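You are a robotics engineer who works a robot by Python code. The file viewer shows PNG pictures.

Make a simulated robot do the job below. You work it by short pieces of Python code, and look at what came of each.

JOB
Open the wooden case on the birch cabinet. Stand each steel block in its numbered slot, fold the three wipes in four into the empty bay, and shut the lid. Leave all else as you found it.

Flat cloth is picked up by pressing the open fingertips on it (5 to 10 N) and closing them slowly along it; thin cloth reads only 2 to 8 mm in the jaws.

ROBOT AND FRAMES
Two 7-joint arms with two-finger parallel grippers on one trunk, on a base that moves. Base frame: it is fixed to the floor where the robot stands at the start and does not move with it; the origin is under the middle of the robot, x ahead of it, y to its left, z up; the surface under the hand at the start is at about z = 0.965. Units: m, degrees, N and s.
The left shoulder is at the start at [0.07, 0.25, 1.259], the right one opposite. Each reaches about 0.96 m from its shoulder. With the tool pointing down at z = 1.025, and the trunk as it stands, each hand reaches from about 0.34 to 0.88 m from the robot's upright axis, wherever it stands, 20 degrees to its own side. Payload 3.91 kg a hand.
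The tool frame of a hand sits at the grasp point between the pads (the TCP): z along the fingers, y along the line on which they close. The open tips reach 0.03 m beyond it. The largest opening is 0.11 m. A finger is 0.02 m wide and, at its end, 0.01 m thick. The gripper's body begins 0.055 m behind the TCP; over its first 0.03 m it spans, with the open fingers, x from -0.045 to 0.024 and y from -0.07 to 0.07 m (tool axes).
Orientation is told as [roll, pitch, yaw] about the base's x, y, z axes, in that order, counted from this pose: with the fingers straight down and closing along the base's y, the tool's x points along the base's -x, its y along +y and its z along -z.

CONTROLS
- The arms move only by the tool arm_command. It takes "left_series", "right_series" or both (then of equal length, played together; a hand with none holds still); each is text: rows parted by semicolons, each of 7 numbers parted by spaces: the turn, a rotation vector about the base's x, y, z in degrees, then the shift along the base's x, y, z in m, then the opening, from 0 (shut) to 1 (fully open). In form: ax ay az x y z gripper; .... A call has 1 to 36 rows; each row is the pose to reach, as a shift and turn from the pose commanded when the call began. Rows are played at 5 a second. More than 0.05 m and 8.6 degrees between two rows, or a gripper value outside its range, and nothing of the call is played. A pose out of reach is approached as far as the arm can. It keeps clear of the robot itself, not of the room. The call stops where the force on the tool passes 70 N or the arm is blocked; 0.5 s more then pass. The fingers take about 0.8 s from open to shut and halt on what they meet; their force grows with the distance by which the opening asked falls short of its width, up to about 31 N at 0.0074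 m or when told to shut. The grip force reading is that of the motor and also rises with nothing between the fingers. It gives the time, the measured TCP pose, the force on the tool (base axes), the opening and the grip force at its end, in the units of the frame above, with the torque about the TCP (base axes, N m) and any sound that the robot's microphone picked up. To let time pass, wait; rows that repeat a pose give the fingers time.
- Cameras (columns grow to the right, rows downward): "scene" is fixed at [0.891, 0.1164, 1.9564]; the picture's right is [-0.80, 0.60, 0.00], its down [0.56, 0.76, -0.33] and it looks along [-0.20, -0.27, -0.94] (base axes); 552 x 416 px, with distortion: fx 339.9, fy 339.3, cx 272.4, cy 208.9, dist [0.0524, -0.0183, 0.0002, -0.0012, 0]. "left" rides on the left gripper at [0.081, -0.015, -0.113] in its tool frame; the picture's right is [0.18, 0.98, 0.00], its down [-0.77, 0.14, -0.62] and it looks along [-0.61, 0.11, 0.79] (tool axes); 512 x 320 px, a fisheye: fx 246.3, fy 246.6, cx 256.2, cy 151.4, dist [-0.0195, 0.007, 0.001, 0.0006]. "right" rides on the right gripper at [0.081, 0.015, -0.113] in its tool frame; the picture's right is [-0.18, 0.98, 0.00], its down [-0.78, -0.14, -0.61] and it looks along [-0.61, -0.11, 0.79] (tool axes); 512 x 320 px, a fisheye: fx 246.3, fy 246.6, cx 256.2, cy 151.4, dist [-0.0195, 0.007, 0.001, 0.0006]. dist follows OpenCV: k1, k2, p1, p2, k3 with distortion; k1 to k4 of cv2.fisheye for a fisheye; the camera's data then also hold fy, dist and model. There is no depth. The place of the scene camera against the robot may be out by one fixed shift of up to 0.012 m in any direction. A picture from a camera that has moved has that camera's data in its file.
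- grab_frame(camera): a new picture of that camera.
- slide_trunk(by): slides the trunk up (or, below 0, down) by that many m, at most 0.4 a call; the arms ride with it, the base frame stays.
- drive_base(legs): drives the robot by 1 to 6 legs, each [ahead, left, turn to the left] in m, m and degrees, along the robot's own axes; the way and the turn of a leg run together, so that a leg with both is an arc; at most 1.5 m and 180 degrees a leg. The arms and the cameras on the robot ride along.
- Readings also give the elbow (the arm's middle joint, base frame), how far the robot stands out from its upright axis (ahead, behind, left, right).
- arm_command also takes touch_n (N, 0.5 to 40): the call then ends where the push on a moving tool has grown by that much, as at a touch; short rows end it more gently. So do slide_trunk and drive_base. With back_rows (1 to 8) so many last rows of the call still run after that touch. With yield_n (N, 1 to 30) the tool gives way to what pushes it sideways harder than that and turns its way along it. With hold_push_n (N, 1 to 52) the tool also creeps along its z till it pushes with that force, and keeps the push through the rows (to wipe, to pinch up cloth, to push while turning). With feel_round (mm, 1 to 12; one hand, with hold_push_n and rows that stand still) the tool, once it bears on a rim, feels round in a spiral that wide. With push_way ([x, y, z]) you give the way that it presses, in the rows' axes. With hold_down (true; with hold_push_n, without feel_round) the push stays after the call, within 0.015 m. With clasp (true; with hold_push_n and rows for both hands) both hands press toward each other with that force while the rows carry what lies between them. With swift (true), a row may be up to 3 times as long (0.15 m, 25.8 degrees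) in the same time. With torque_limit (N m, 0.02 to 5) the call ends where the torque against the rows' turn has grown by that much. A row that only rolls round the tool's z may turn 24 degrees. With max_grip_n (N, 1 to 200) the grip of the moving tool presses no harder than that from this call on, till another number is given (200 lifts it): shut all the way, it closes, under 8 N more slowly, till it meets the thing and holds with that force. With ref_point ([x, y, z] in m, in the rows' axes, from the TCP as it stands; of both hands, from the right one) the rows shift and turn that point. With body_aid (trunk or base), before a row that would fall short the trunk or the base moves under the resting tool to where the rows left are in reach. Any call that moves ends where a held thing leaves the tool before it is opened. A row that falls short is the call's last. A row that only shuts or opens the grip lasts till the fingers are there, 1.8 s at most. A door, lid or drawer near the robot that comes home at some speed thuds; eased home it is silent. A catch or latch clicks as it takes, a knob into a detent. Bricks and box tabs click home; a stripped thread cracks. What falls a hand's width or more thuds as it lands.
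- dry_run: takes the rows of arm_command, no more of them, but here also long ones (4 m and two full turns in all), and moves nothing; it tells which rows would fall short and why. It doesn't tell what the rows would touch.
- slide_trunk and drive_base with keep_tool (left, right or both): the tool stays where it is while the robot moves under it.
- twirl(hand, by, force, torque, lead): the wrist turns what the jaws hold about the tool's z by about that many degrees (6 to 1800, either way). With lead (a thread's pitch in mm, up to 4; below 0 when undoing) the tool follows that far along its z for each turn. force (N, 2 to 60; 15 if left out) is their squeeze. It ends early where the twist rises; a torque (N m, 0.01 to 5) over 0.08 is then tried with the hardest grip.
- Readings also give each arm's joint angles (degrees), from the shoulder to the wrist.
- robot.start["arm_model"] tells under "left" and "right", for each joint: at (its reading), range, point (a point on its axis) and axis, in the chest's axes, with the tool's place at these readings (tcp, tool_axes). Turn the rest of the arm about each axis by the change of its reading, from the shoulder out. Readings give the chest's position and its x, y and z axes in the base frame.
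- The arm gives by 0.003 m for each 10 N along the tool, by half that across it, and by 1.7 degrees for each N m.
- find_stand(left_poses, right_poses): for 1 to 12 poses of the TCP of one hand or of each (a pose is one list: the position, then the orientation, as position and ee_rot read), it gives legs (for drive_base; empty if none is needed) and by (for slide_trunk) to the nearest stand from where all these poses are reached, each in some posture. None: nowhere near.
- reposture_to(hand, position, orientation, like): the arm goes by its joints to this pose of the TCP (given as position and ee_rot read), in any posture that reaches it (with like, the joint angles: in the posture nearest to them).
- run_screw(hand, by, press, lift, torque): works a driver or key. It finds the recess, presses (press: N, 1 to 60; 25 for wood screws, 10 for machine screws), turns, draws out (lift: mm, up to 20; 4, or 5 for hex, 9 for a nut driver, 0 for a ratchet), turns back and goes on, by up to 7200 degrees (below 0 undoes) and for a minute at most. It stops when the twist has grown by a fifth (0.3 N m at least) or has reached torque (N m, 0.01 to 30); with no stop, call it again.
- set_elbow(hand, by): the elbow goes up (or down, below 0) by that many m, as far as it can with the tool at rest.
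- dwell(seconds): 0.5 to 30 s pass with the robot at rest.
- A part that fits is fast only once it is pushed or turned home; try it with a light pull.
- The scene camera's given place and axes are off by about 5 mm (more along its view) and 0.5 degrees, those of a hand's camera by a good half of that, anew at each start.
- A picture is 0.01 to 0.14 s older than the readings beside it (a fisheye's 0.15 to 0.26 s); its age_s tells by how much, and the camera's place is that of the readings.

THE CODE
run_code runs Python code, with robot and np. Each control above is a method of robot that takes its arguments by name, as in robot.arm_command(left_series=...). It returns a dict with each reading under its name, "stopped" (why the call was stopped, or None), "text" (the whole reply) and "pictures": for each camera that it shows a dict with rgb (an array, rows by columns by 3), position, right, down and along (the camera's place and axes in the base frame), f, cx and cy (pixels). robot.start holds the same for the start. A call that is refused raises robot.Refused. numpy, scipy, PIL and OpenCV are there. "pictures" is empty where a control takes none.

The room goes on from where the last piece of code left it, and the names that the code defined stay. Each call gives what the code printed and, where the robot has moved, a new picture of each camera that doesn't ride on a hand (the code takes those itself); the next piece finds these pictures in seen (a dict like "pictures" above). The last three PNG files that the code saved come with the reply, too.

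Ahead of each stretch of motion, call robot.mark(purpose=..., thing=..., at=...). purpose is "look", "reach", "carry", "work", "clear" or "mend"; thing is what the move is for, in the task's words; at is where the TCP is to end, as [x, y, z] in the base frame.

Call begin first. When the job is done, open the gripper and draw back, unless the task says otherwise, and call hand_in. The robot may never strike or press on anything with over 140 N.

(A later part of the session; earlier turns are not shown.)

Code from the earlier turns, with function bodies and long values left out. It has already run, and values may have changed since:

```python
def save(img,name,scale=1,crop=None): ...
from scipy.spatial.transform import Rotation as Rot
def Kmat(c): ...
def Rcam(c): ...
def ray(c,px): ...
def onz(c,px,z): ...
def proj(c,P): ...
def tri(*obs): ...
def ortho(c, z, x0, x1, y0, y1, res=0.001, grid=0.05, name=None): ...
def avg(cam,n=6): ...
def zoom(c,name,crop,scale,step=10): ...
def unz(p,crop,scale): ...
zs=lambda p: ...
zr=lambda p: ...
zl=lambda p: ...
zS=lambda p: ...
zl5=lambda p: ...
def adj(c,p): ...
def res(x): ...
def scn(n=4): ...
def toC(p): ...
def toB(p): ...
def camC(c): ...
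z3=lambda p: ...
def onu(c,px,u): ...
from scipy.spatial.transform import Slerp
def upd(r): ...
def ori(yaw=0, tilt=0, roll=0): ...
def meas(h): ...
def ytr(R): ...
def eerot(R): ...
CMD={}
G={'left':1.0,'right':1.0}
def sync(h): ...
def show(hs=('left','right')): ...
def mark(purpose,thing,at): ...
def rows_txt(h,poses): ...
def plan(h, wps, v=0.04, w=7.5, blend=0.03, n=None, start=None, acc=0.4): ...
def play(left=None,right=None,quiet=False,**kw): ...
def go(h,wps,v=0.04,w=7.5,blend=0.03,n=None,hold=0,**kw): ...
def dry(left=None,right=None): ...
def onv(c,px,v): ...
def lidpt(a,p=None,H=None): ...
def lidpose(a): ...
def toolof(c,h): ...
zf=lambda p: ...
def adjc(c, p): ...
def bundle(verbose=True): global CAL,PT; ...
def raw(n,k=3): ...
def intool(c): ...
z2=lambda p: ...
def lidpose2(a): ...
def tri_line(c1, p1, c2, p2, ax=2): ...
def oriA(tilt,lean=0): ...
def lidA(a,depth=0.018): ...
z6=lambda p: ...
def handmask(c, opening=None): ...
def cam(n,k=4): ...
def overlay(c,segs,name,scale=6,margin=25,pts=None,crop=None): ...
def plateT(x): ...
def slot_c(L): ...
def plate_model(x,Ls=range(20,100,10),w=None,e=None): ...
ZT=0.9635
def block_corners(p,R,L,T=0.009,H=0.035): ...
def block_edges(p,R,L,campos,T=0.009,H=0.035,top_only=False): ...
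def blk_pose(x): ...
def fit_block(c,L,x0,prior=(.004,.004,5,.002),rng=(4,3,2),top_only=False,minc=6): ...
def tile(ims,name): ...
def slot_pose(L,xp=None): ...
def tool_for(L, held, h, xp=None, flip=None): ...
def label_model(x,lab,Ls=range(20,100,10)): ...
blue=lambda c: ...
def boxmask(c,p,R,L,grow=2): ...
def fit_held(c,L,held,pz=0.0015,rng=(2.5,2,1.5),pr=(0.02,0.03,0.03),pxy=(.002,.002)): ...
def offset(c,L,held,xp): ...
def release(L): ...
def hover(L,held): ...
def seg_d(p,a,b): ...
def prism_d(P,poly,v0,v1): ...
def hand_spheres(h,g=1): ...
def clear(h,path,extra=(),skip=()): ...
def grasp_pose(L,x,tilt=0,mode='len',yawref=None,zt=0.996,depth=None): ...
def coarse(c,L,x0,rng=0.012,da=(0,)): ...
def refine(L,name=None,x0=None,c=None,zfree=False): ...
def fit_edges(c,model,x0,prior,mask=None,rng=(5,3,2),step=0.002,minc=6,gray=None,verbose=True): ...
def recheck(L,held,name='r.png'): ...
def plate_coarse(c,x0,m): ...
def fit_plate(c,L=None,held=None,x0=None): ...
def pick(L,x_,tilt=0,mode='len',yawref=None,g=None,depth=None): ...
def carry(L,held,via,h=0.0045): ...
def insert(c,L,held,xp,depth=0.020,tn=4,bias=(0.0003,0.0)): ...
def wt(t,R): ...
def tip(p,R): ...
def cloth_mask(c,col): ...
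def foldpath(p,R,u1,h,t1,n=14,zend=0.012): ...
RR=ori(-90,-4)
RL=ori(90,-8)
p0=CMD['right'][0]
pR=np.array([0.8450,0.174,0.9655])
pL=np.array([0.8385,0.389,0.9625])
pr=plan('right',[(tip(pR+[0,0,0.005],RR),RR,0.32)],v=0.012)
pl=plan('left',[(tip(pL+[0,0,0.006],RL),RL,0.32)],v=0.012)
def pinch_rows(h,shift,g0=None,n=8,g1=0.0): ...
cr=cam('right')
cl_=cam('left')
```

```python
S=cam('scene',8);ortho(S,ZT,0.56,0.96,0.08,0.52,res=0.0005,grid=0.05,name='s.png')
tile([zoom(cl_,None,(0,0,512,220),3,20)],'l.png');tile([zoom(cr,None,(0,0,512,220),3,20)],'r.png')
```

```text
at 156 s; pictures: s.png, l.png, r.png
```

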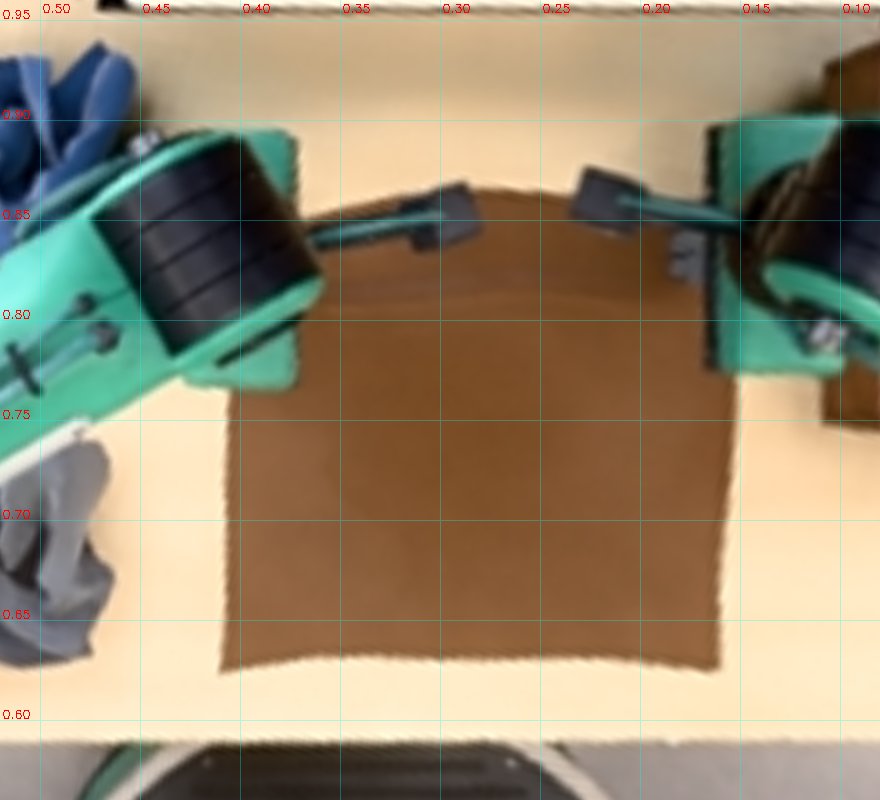

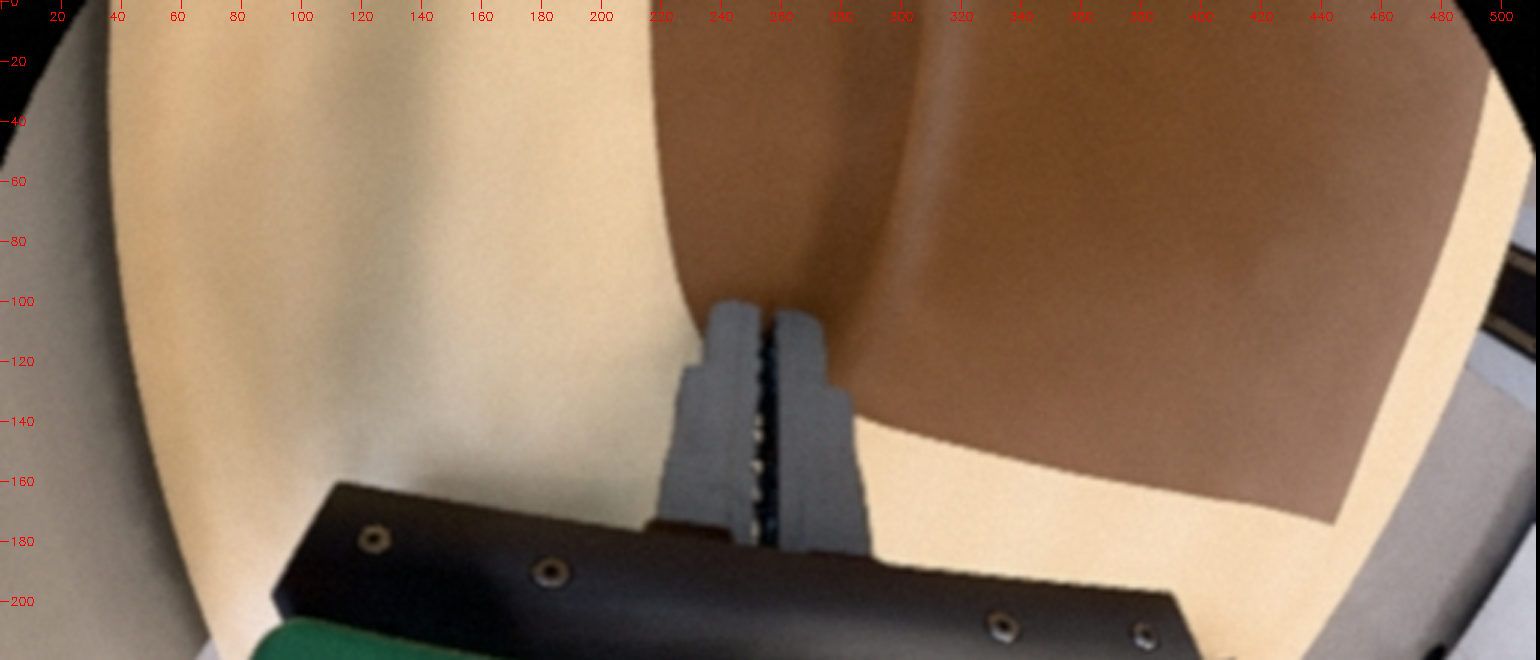

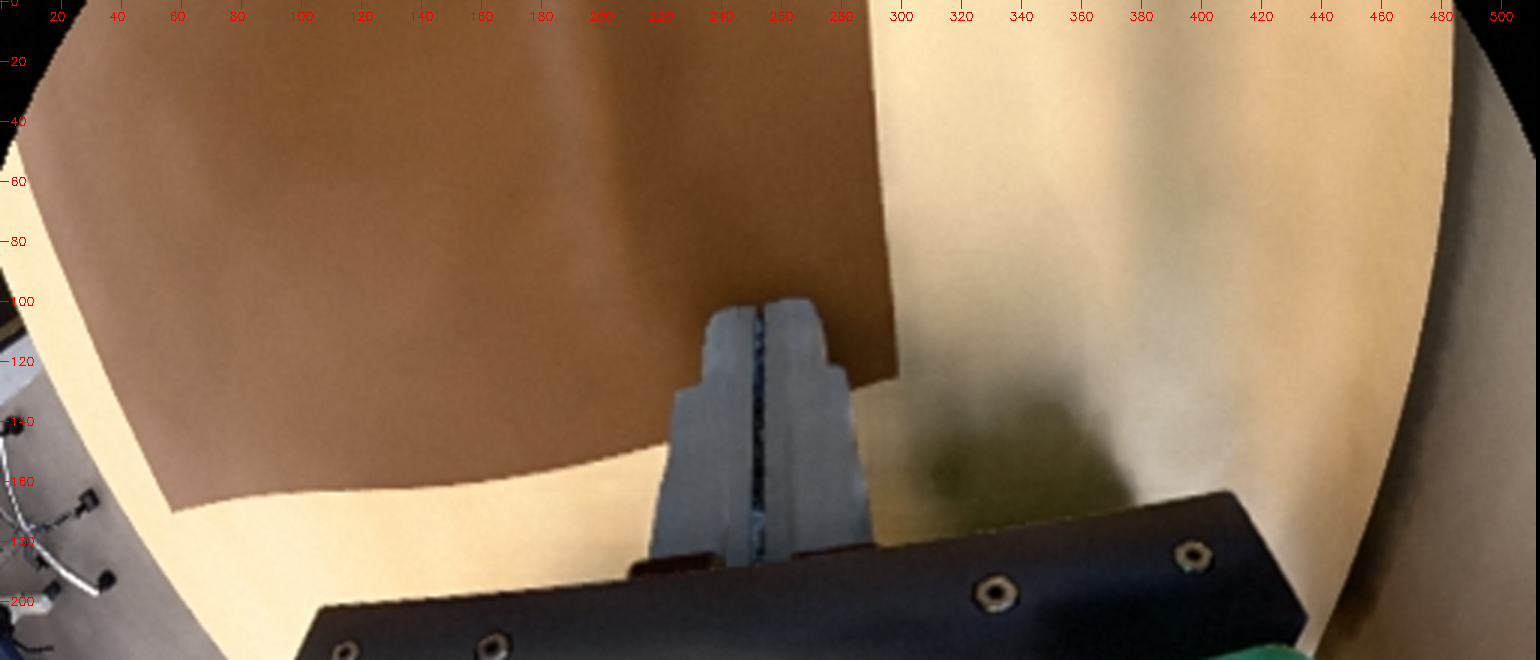

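```python
pl=plan('left',[(CMD['left'][0]+[-0.004,0,0.022],None,None)],v=0.012);pr=plan('right',[(CMD['right'][0]+[-0.004,0,0.022],None,None)],v=0.012)
play(left=pl+[pl[-1]],right=pr+[pr[-1]])
cr=cam('right');cl_=cam('left')
tile([zoom(cl_,None,(0,0,512,220),3,20)],'l.png');tile([zoom(cr,None,(0,0,512,220),3,20)],'r.png')
```

```text
left p [0.8179 0.3929 1.015 ] ytr [90.  -8.3  0. ] F [-0.2  0.   0.2] T [-0.01 -0.03  0.  ] open 0.0022 gf 8.5 q [78.9, 33.5, -82.6, 94.6, 84.7, -84.5, 150.4] elb [0.61 0.73 1.2 ]
right p [0.8255 0.1716 1.0186] ytr [-90.4  -4.2   0. ] F [-0.1 -0.1 -0.1] T [ 0.02 -0.   -0.01] open 0.0 gf 0.1 q [89.6, 30.2, -96.7, 91.9, -88.8, 79.3, -28.4] elb [ 0.63 -0.16  1.26]
  t 157.5 stopped None ["left joints allow a turn about the tool's z of: [320.0, -20.0]", "right joints allow a turn about the tool's z of: [200.0, -140.0]"]
at 158 s; pictures: scene, l.png, r.png
```

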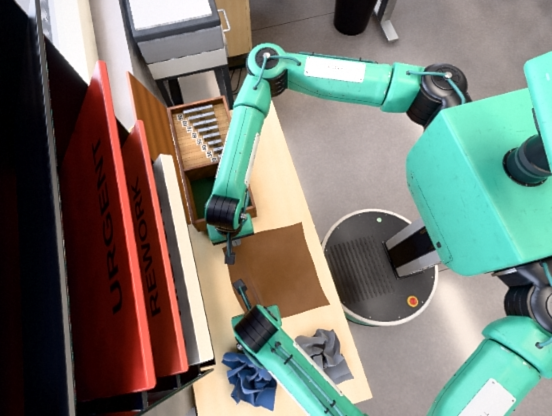

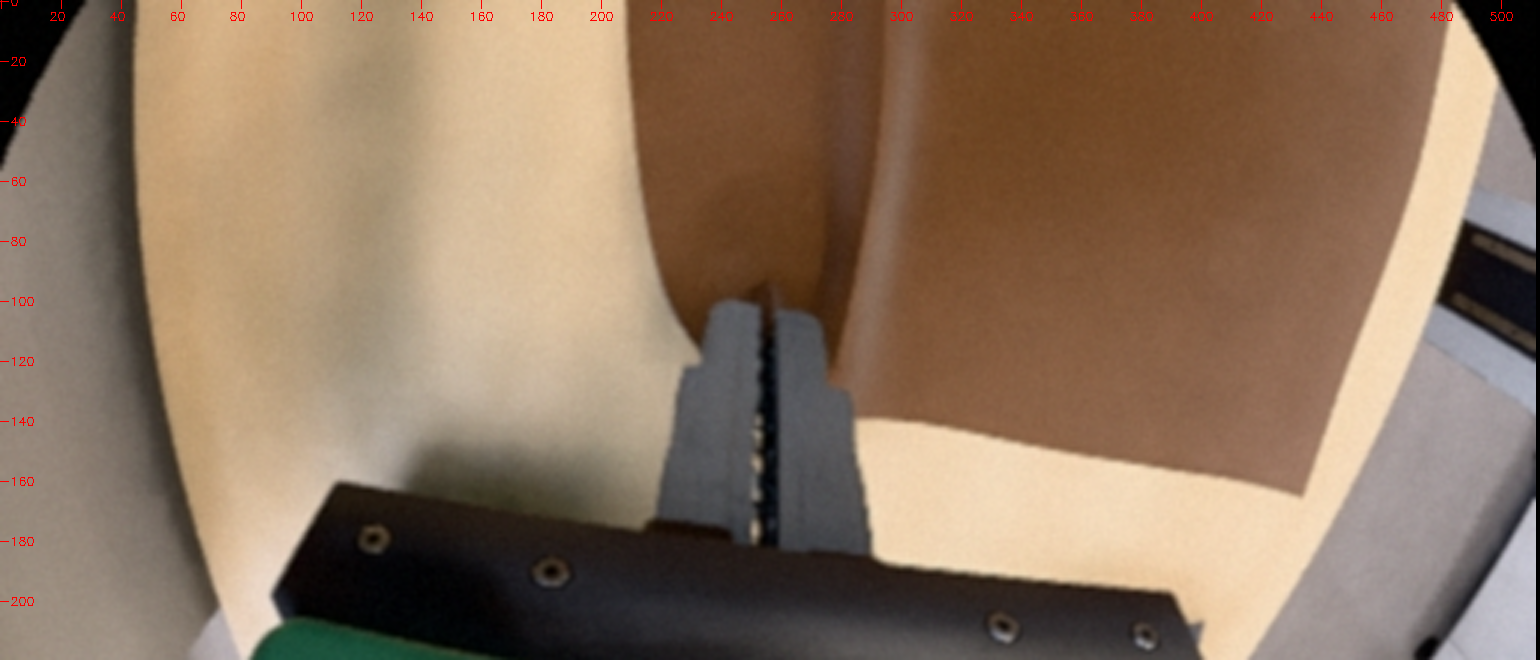

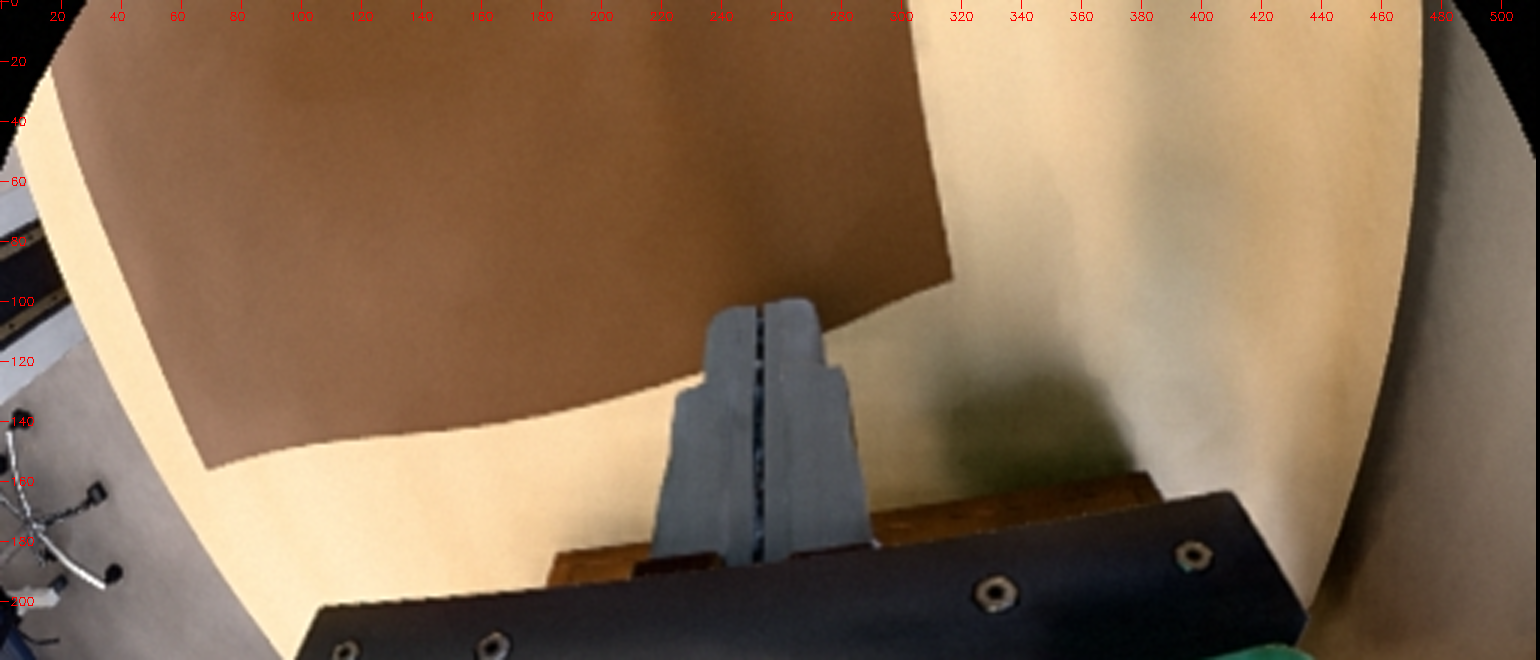

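```python
print(onz(cr,z3((953,278)),0.9675),onz(cr,z3((207,470)),0.9675),onz(cr,z3((700,372)),0.9675),onz(cr,z3((908,0)),0.9675))
print(onz(cl_,z3((1304,497)),0.963))
S=cam('scene',8);tile([ortho(S,ZT+0.002,0.56,0.96,0.08,0.52,res=0.0005,grid=0.05),ortho(cr,0.9675,0.76,0.92,0.10,0.26,res=0.00025,grid=0.01)],'s.png')
```

```text
[0.8695 0.1741 0.9675] [0.6257 0.1609 0.9675] [0.8053 0.1598 0.9675] [0.8672 0.2397 0.9675]
[0.6151 0.4143 0.963 ]
at 158 s; pictures: s.png
```

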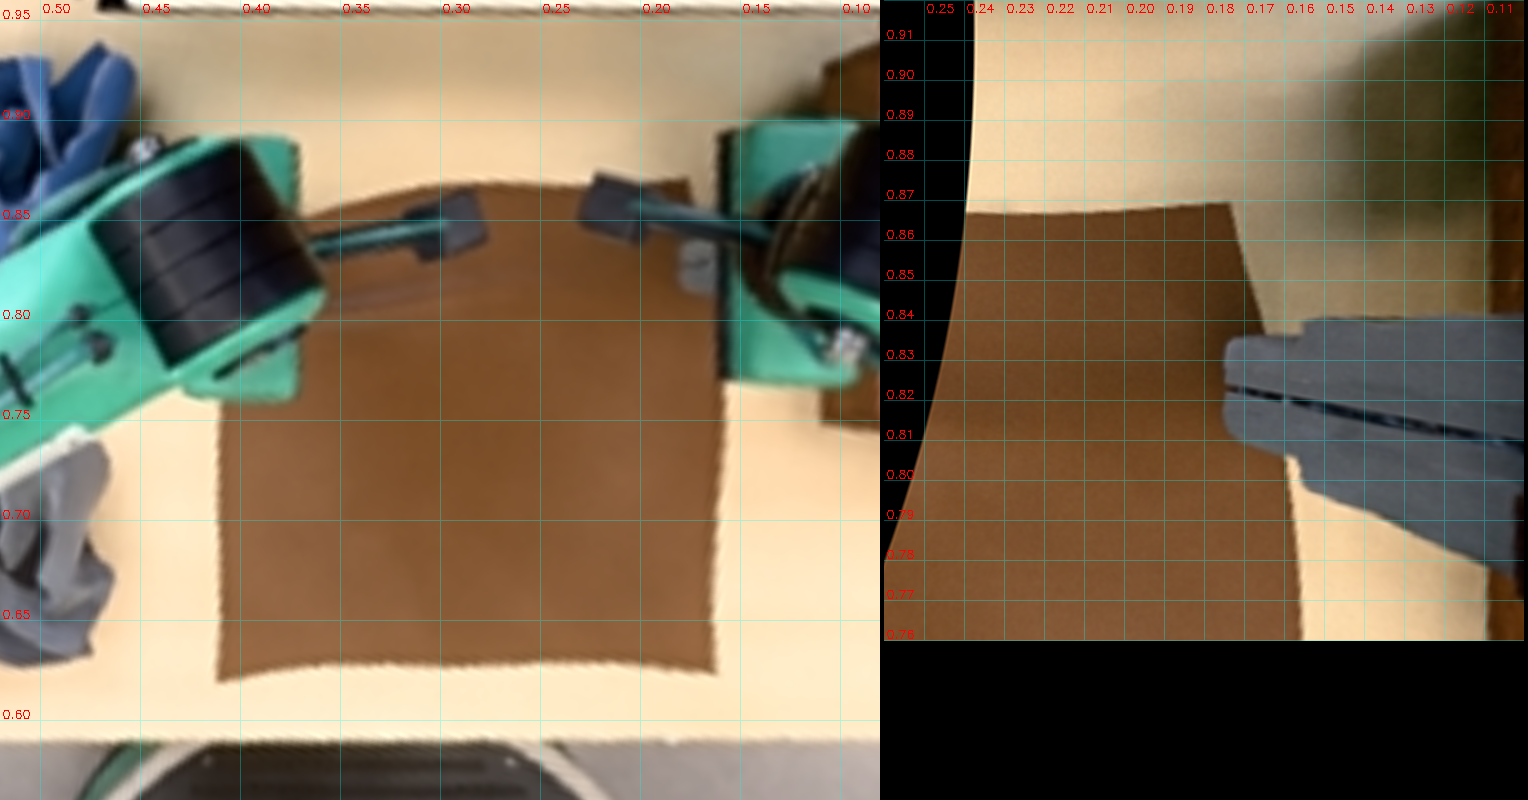

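```python
pR=np.array([0.8385,0.184,0.9695])
mark('mend','far right corner of the brown wipe',tip(pR,RR))
pr=plan('right',[(tip(pR+[0,0,0.012],RR),RR,0.47),(tip(pR+[0,0,0.002],RR),RR,0.47)],v=0.012,blend=0.005)
play(right=pr,quiet=True)
play(right=[pr[-1]]*3,hold_push_n=8)
play(right=pinch_rows('right',[-0.022,0,0],n=10),hold_push_n=8)
cr=cam('right');zoom(cr,'r.png',(130,0,380,200),5,20);
```

```text
right p [0.8375 0.1817 0.9999] ytr [-89.8  -3.6   0.1] F [-0.9 -0.4  8.4] T [-0.07 -0.09 -0.02] open 0.0518 gf 0.1 q [88.0, 27.6, -97.3, 88.0, -89.9, 78.4, -30.1] elb [ 0.63 -0.14  1.25]
  t 159.4 stopped None ["right joints allow a turn about the tool's z of: [200.0, -140.0]"]
right p [0.8161 0.1819 0.9997] ytr [-89.6  -3.7   0.2] F [2.3 0.4 7.8] T [-0.03 -0.03  0.01] open 0.0059 gf 4.6 q [88.1, 29.2, -97.5, 92.7, -90.8, 78.2, -27.1] elb [ 0.63 -0.15  1.25]
  t 161.9 stopped None ["right joints allow a turn about the tool's z of: [200.0, -140.0]"]
at 162 s; pictures: scene, r.png
```

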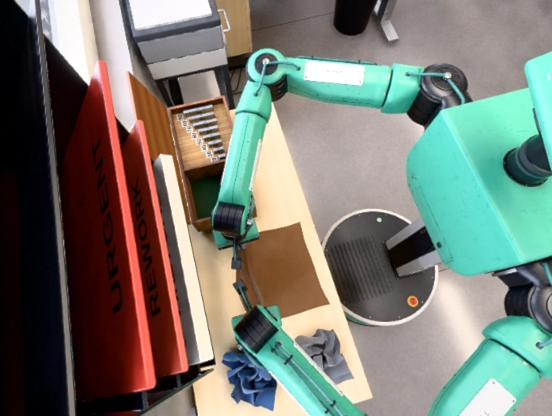

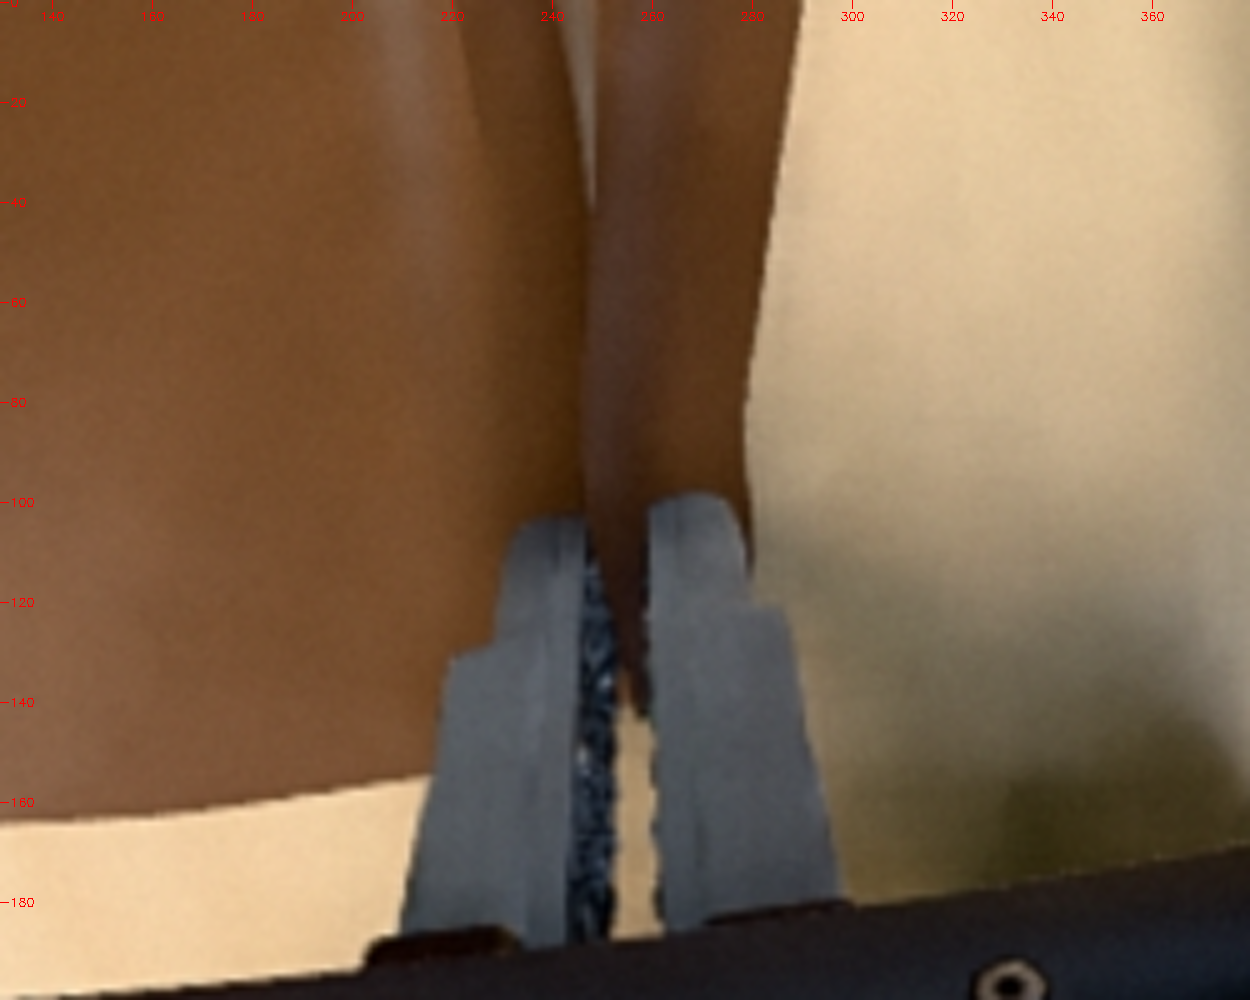

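```python
def tipof(h): p,R=CMD[h];return p+0.03*R[:,2]
def arc(h,end,top,t1,n=14,Rend=None):
    p=tipof(h);R=CMD[h][1];end=np.array(end,float);out=[]
    R1=wt(t1,R) if Rend is None else Rend;sl=Slerp([0,1],Rot.from_matrix([R,R1]))
    for s in np.linspace(0,1,n+1)[1:]:
        s=s*s*(3-2*s)*0.5+s*0.5
        q=p+(end-p)*s;q[2]+=(top-(p[2]+end[2])/2)*np.sin(np.pi*s)*(0.8+0.2*np.sin(np.pi*s));R_=sl(min(1,s*1.2)).as_matrix()
        out.append((tip(q,R_),R_,G[h]))
    return out
mark('work','brown wipe',(0.66,0.175,1.01))
fr=arc('right',[0.690,0.180,1.000],1.040,35);fl=arc('left',[0.676,0.393,0.998],1.040,35)
clear('right',fr);play(left=fl+[fl[-1]],right=fr+[fr[-1]])
cr=cam('right');cl_=cam('left');S=cam('scene',8)
ortho(S,ZT+0.004,0.56,0.96,0.08,0.52,res=0.0005,grid=0.05,name='s.png')
zoom(cl_,'l.png',(0,0,512,220),3,20);zoom(cr,'r.png',(0,0,512,220),3,20);
```

```text
right 14 rows; clearance {'lid': (0.051, 0, (-0.043, 0.07, -0.057)), 'case': (0.024, 0, (-0.043, -0.07, -0.057))}
left p [0.6586 0.3977 1.0193] ytr [ 85.4  -6.8 -35.4] F [-0.1 -0.8  0.1] T [ 0.03 -0.01 -0.01] open 0.0022 gf 9.3 q [55.7, 42.7, -72.7, 139.6, 33.1, -93.4, 172.8] elb [0.53 0.79 1.09]
right p [0.6717 0.1779 1.0215] ytr [-87.8  -2.9  34.7] F [0.3 0.7 0.3] T [0.02 0.09 0.03] open 0.0025 gf 31.2 q [88.8, 36.9, -105.2, 135.7, -137.4, 83.5, 13.8] elb [ 0.6  -0.2   1.25]
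  t 165.3 stopped None ["left joints allow a turn about the tool's z of: [360.0, -70.0]", "right joints allow a turn about the tool's z of: [200.0, -220.0]"]
at 165 s; pictures: scene, s.png, l.png, r.png
```

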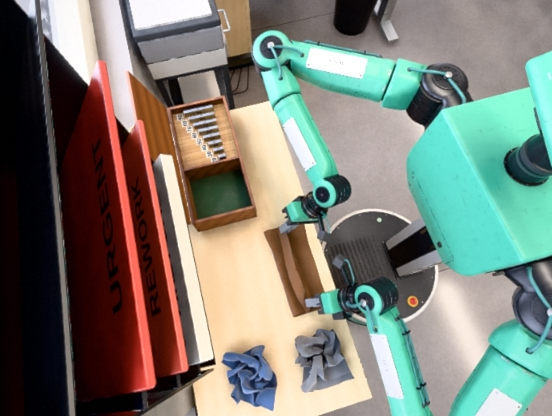

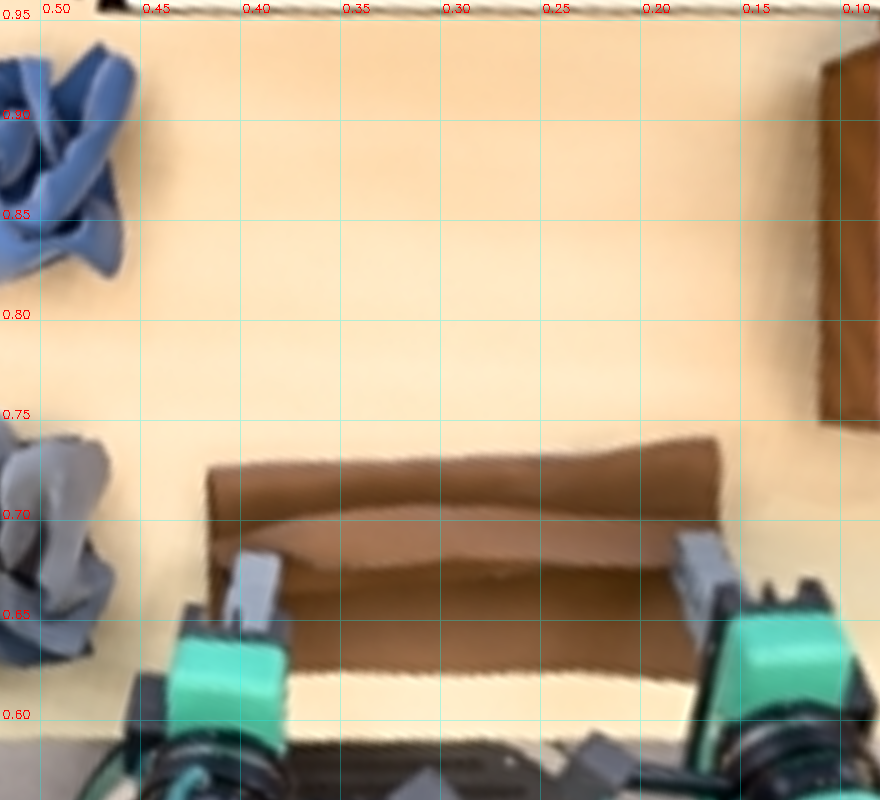

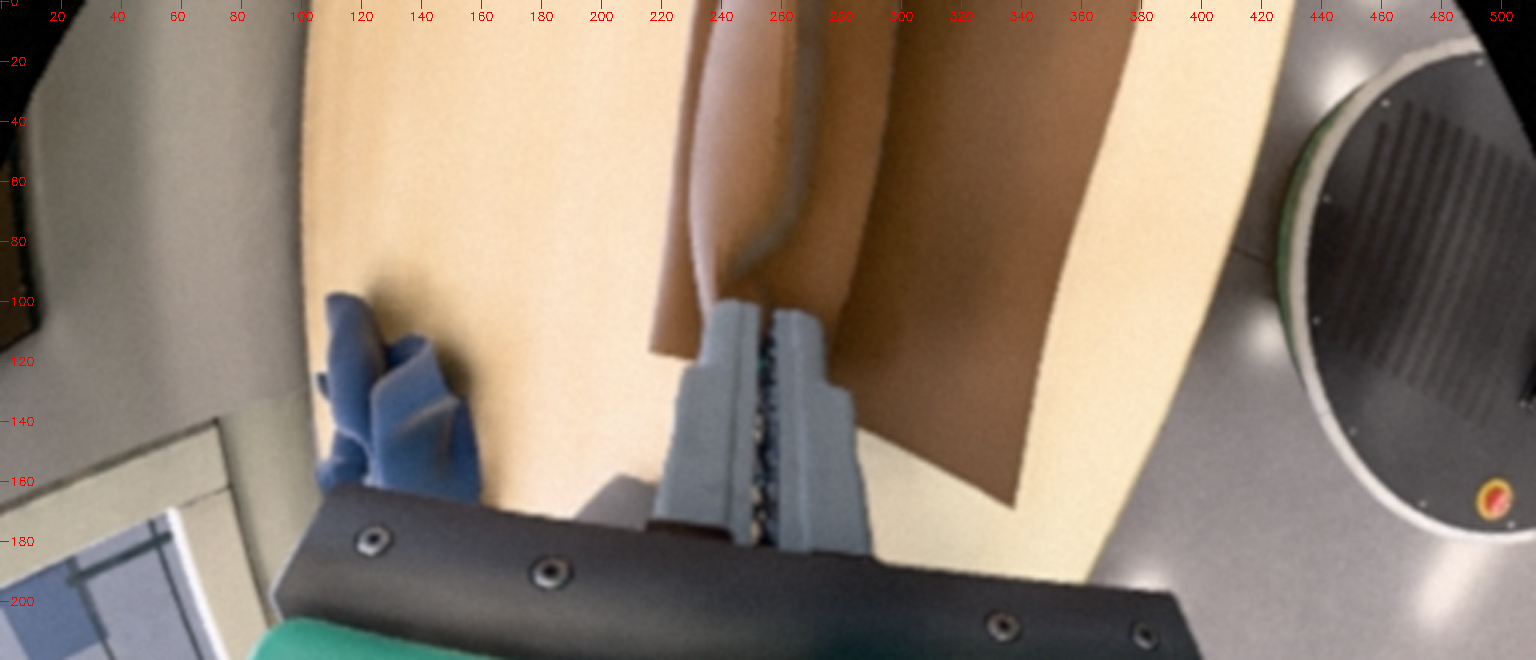

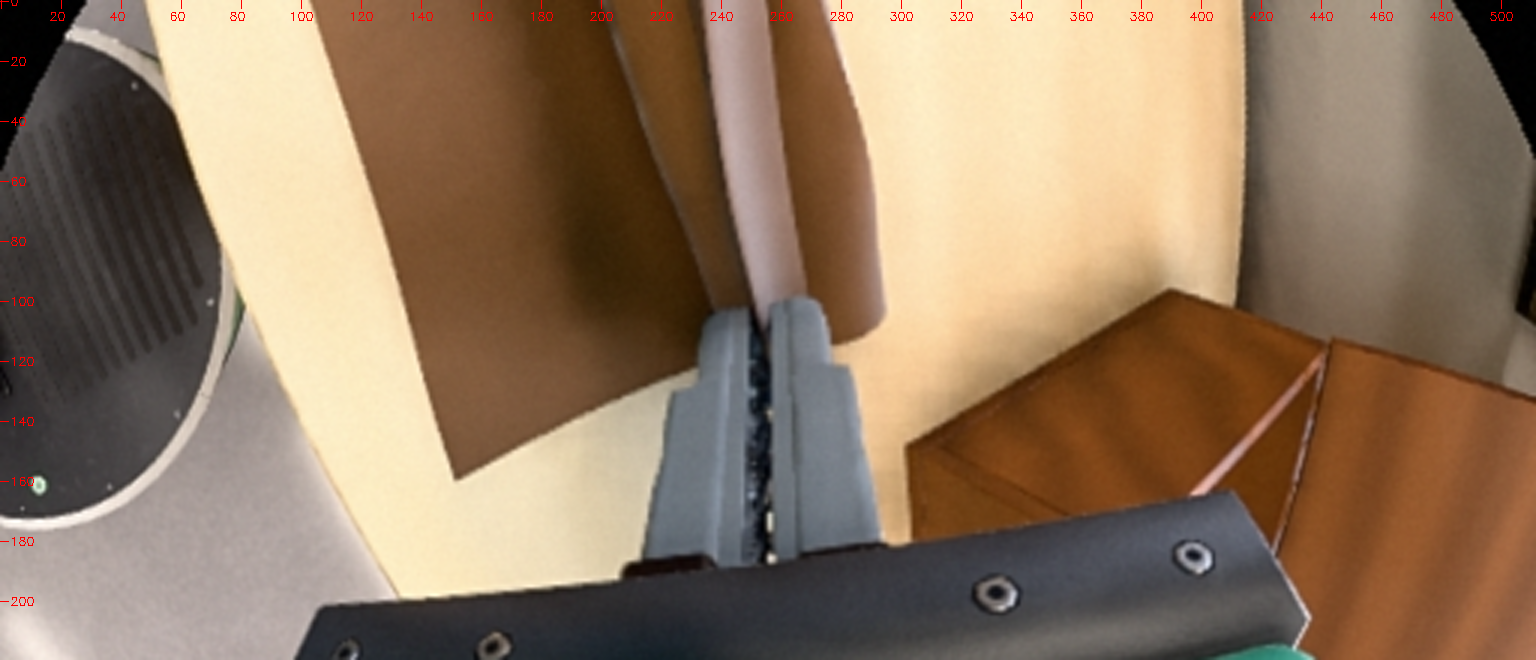

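```python
print('left corner',onz(cl_,z3((1013,508)),0.964),'crease',onz(cl_,z3((650,352)),0.970),onz(cl_,z3((683,0)),0.970),'S bend',[onv(cl_,z3(p),v) for p,v in(((858,280),0.385),((893,0),0.33))])
print('right corner',onz(cr,z3((455,480)),0.9675),'crease',onz(cr,z3((885,310)),0.974),onz(cr,z3((825,0)),0.974),'S bend',[onv(cr,z3(p),v) for p,v in(((715,305),0.19),((603,0),0.24))])
zs2=lambda p: np.array([0.96-p[1]*0.0005,0.52-p[0]*0.0005,ZT+0.004])
for nm,ps,pc,c_ in (('hem edge mid',(450,505),(825,0),None),):
    pass
def sc_px(p): return proj(S,zs2(p))
print('crease L',tri((S,sc_px((208,468))),(cl_,z3((650,352)))),'crease R',tri((S,sc_px((717,440))),(cr,z3((872,335)))))
```

```text
left corner [0.6145 0.4202 0.964 ] crease [0.7275 0.4205 0.97  ] [0.7346 0.3177 0.97  ] S bend [array([0.6766, 0.385 , 0.9488]), array([0.6111, 0.33  , 1.0984])]
right corner [0.6192 0.1676 0.9675] crease [0.74   0.1623 0.974 ] [0.7353 0.248  0.974 ] S bend [array([0.6817, 0.19  , 0.9905]), array([0.5865, 0.24  , 1.2001])]
crease L (array([0.7256, 0.4174, 0.9733]), [0.0015, 0.0015]) crease R (array([0.7386, 0.1581, 0.9694]), [0.004, 0.004])
at 165 s; pictures: none, as the robot has not moved
```

```python
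R1=wt(22,ori(78,-8));R2_=wt(28,RR)
pl=plan('left',[(tip([0.645,0.397,0.999],R1),R1,None),(tip([0.628,0.400,0.986],R1),R1,None)],v=0.012,blend=0.01)
pr=plan('right',[(tip([0.660,0.180,1.002],R2_),R2_,None),(tip([0.643,0.180,0.991],R2_),R2_,None)],v=0.012,blend=0.01)
n=max(len(pl),len(pr));dry(left=pl+[pl[-1]]*(n-len(pl)),right=pr+[pr[-1]]*(n-len(pr)))
play(left=pl+[pl[-1]],right=pr+[pr[-1]])
def look(name=True,u0=0.56,u1=0.96,v0=0.08,v1=0.52,z=ZT+0.004):
    global cr,cl_,S
    cr=cam('right');cl_=cam('left');S=cam('scene',8)
    ortho(S,z,u0,u1,v0,v1,res=0.0005,grid=0.05,name='s.png')
    zoom(cl_,'l.png',(0,0,512,220),3,20);zoom(cr,'r.png',(0,0,512,220),3,20)
look()
```

```text
every row is in reach
left p [0.6171 0.4037 1.0113] ytr [ 75.7  -2.9 -21.2] F [ 0.  -3.6  0.4] T [-0.12 -0.02 -0.06] open 0.0025 gf 9.3 q [54.7, 42.5, -68.4, 140.1, 50.3, -98.0, 161.9] elb [0.53 0.79 1.09]
right p [0.6282 0.1782 1.0145] ytr [-88.5  -3.8  27.7] F [-0.2  3.6 -0.1] T [0.1  0.01 0.07] open 0.0025 gf 31.2 q [88.7, 36.5, -105.1, 139.3, -131.0, 84.1, 17.0] elb [ 0.6  -0.19  1.25]
  t 166.9 stopped None ["left joints allow a turn about the tool's z of: [360.0, -30.0]", "right joints allow a turn about the tool's z of: [190.0, -220.0]"]
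at 167 s; pictures: scene, s.png, l.png, r.png
```

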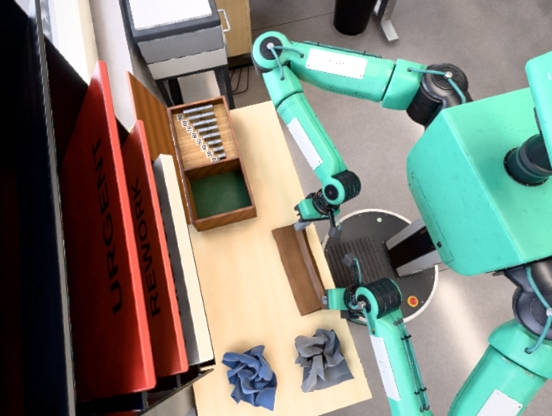

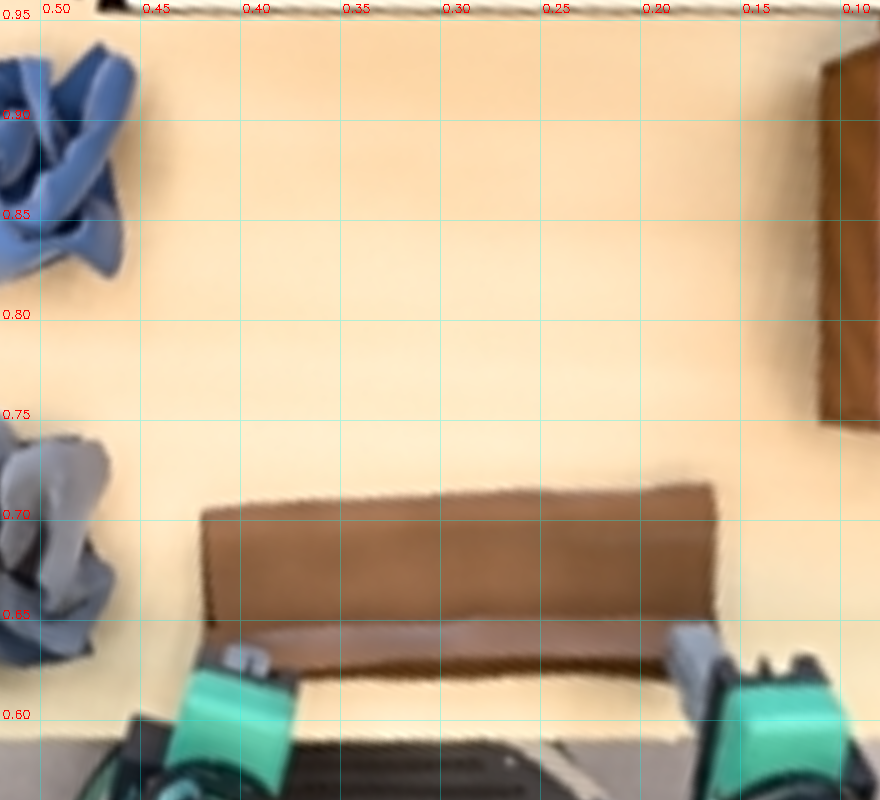

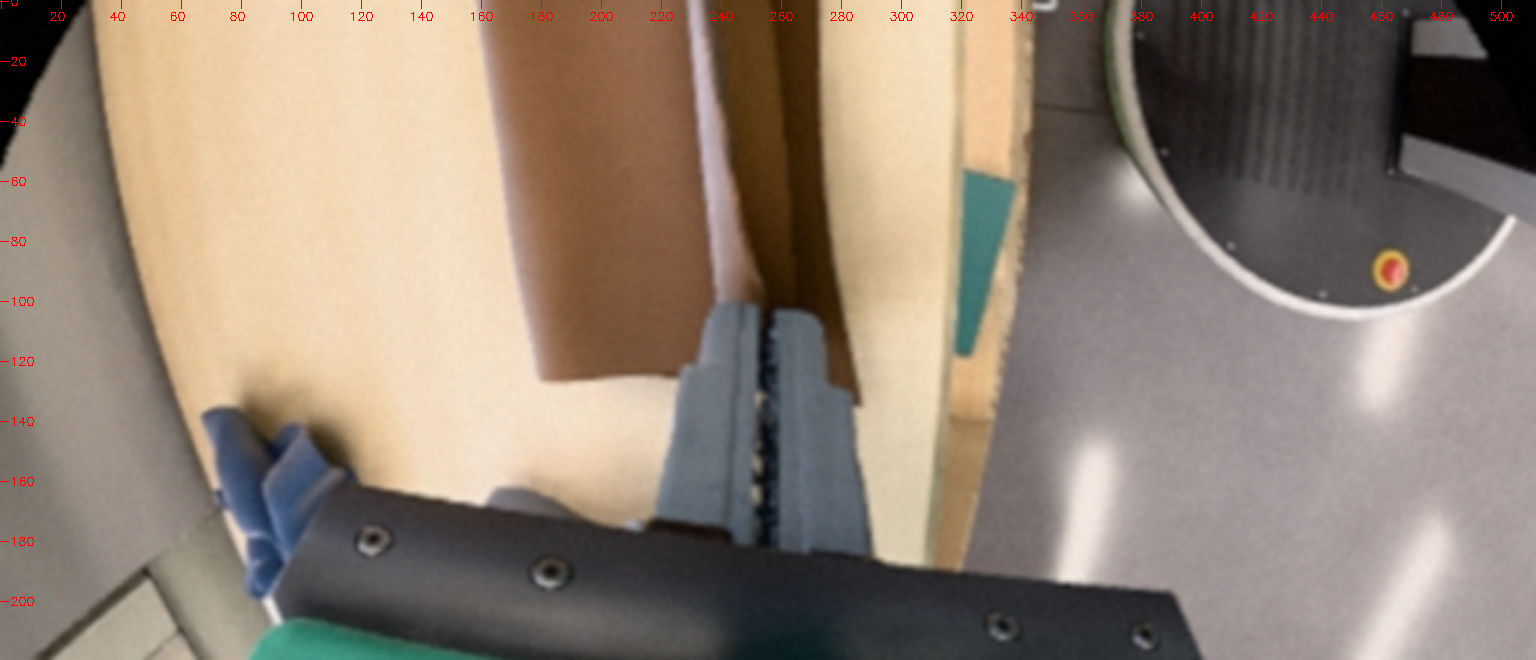

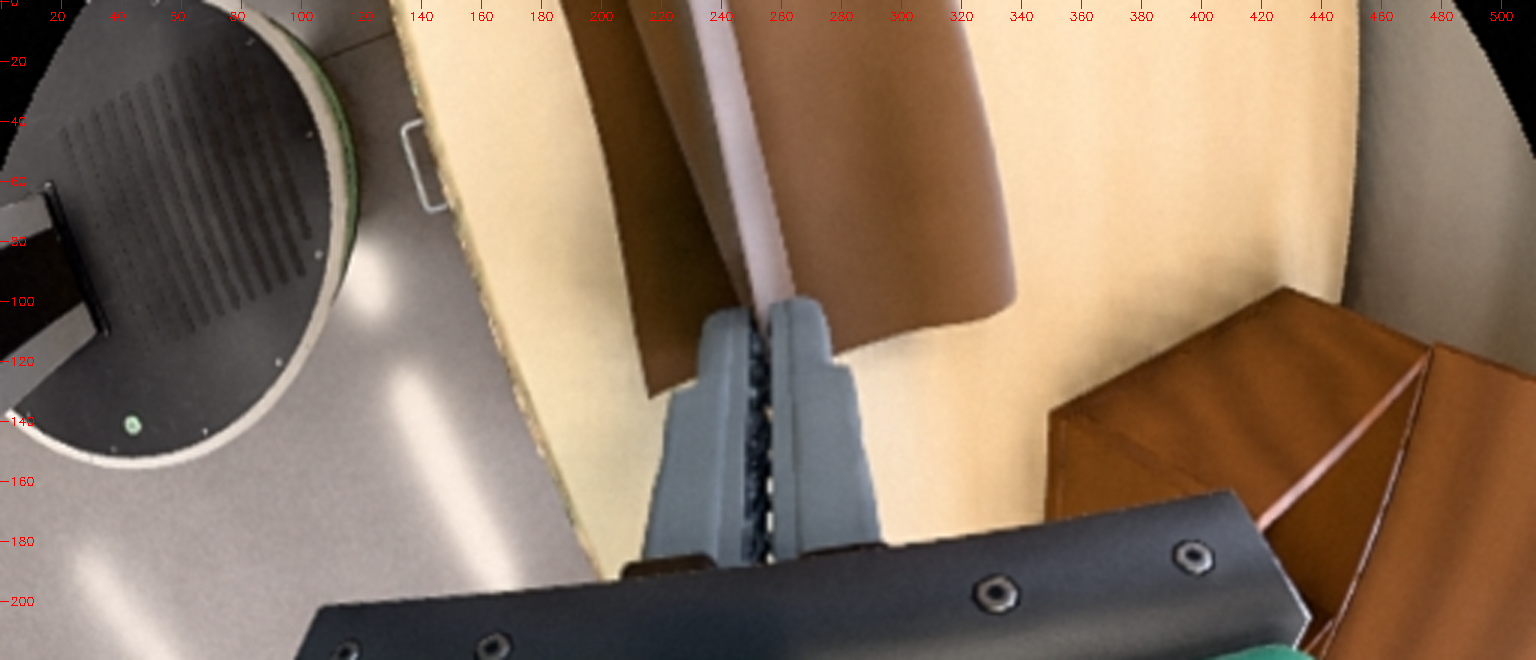

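```python
ZR=0.9675;ZL=0.9635   # table with cloth, as each arm tells it
RL1=wt(10,ori(84,-8));RR1=wt(10,ori(-88,-6))
def two(path,vR=0.182,vL=0.391,dh=0.013,du=0.0,v=0.028,blend=0.04,RL_=None,RR_=None,hold=1,**kw):
    RL_=RL1 if RL_ is None else RL_;RR_=RR1 if RR_ is None else RR_
    wl=[(tip([q[0]+(q[3] if len(q)>3 else du),vL,ZL+q[1]+(q[2] if len(q)>2 else dh)],RL_),RL_,None) for q in path];wr=[(tip([q[0],vR,ZR+q[1]],RR_),RR_,None) for q in path]
    n=max(len(plan('left',wl,v,blend=blend)),len(plan('right',wr,v,blend=blend)))
    pl=plan('left',wl,v,blend=blend,n=n);pr=plan('right',wr,v,blend=blend,n=n)
    return pl+[pl[-1]]*hold,pr+[pr[-1]]*hold
pl,pr=two([(0.68,0.12),(0.72,0.20),(0.785,0.205)],hold=3)
clear('left',pl);clear('right',pr);dry(left=pl,right=pr)
mark('mend','brown wipe',pr[-1][0])
play(left=pl,right=pr);look()
```

```text
left 15 rows; clearance {'rack': (0.034, 14, (-0.022, -0.075, -0.125))}
right 15 rows; clearance {'rack': (0.038, 11, (-0.022, 0.075, -0.125))}
every row is in reach
left p [0.7802 0.3961 1.2075] ytr [82.9 -6.8 -9.9] F [-0.1 -0.1 -0.1] T [-0.02 -0.02  0.  ] open 0.0022 gf 8.9 q [88.2, 34.6, -67.1, 105.0, 88.1, -100.9, 152.8] elb [0.61 0.74 1.26]
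right p [0.7796 0.1787 1.1988] ytr [-87.4  -5.5   9.7] F [-0.1  0.1  0.1] T [ 0.01 -0.04 -0.01] open 0.0025 gf 30.8 q [103.7, 34.4, -88.3, 104.4, -83.9, 87.5, -21.7] elb [ 0.6  -0.18  1.34]
  t 170.0 stopped None ["left joints allow a turn about the tool's z of: [320.0, -20.0]", "right joints allow a turn about the tool's z of: [190.0, -150.0]"]
at 171 s; pictures: scene, s.png, l.png, r.png
```

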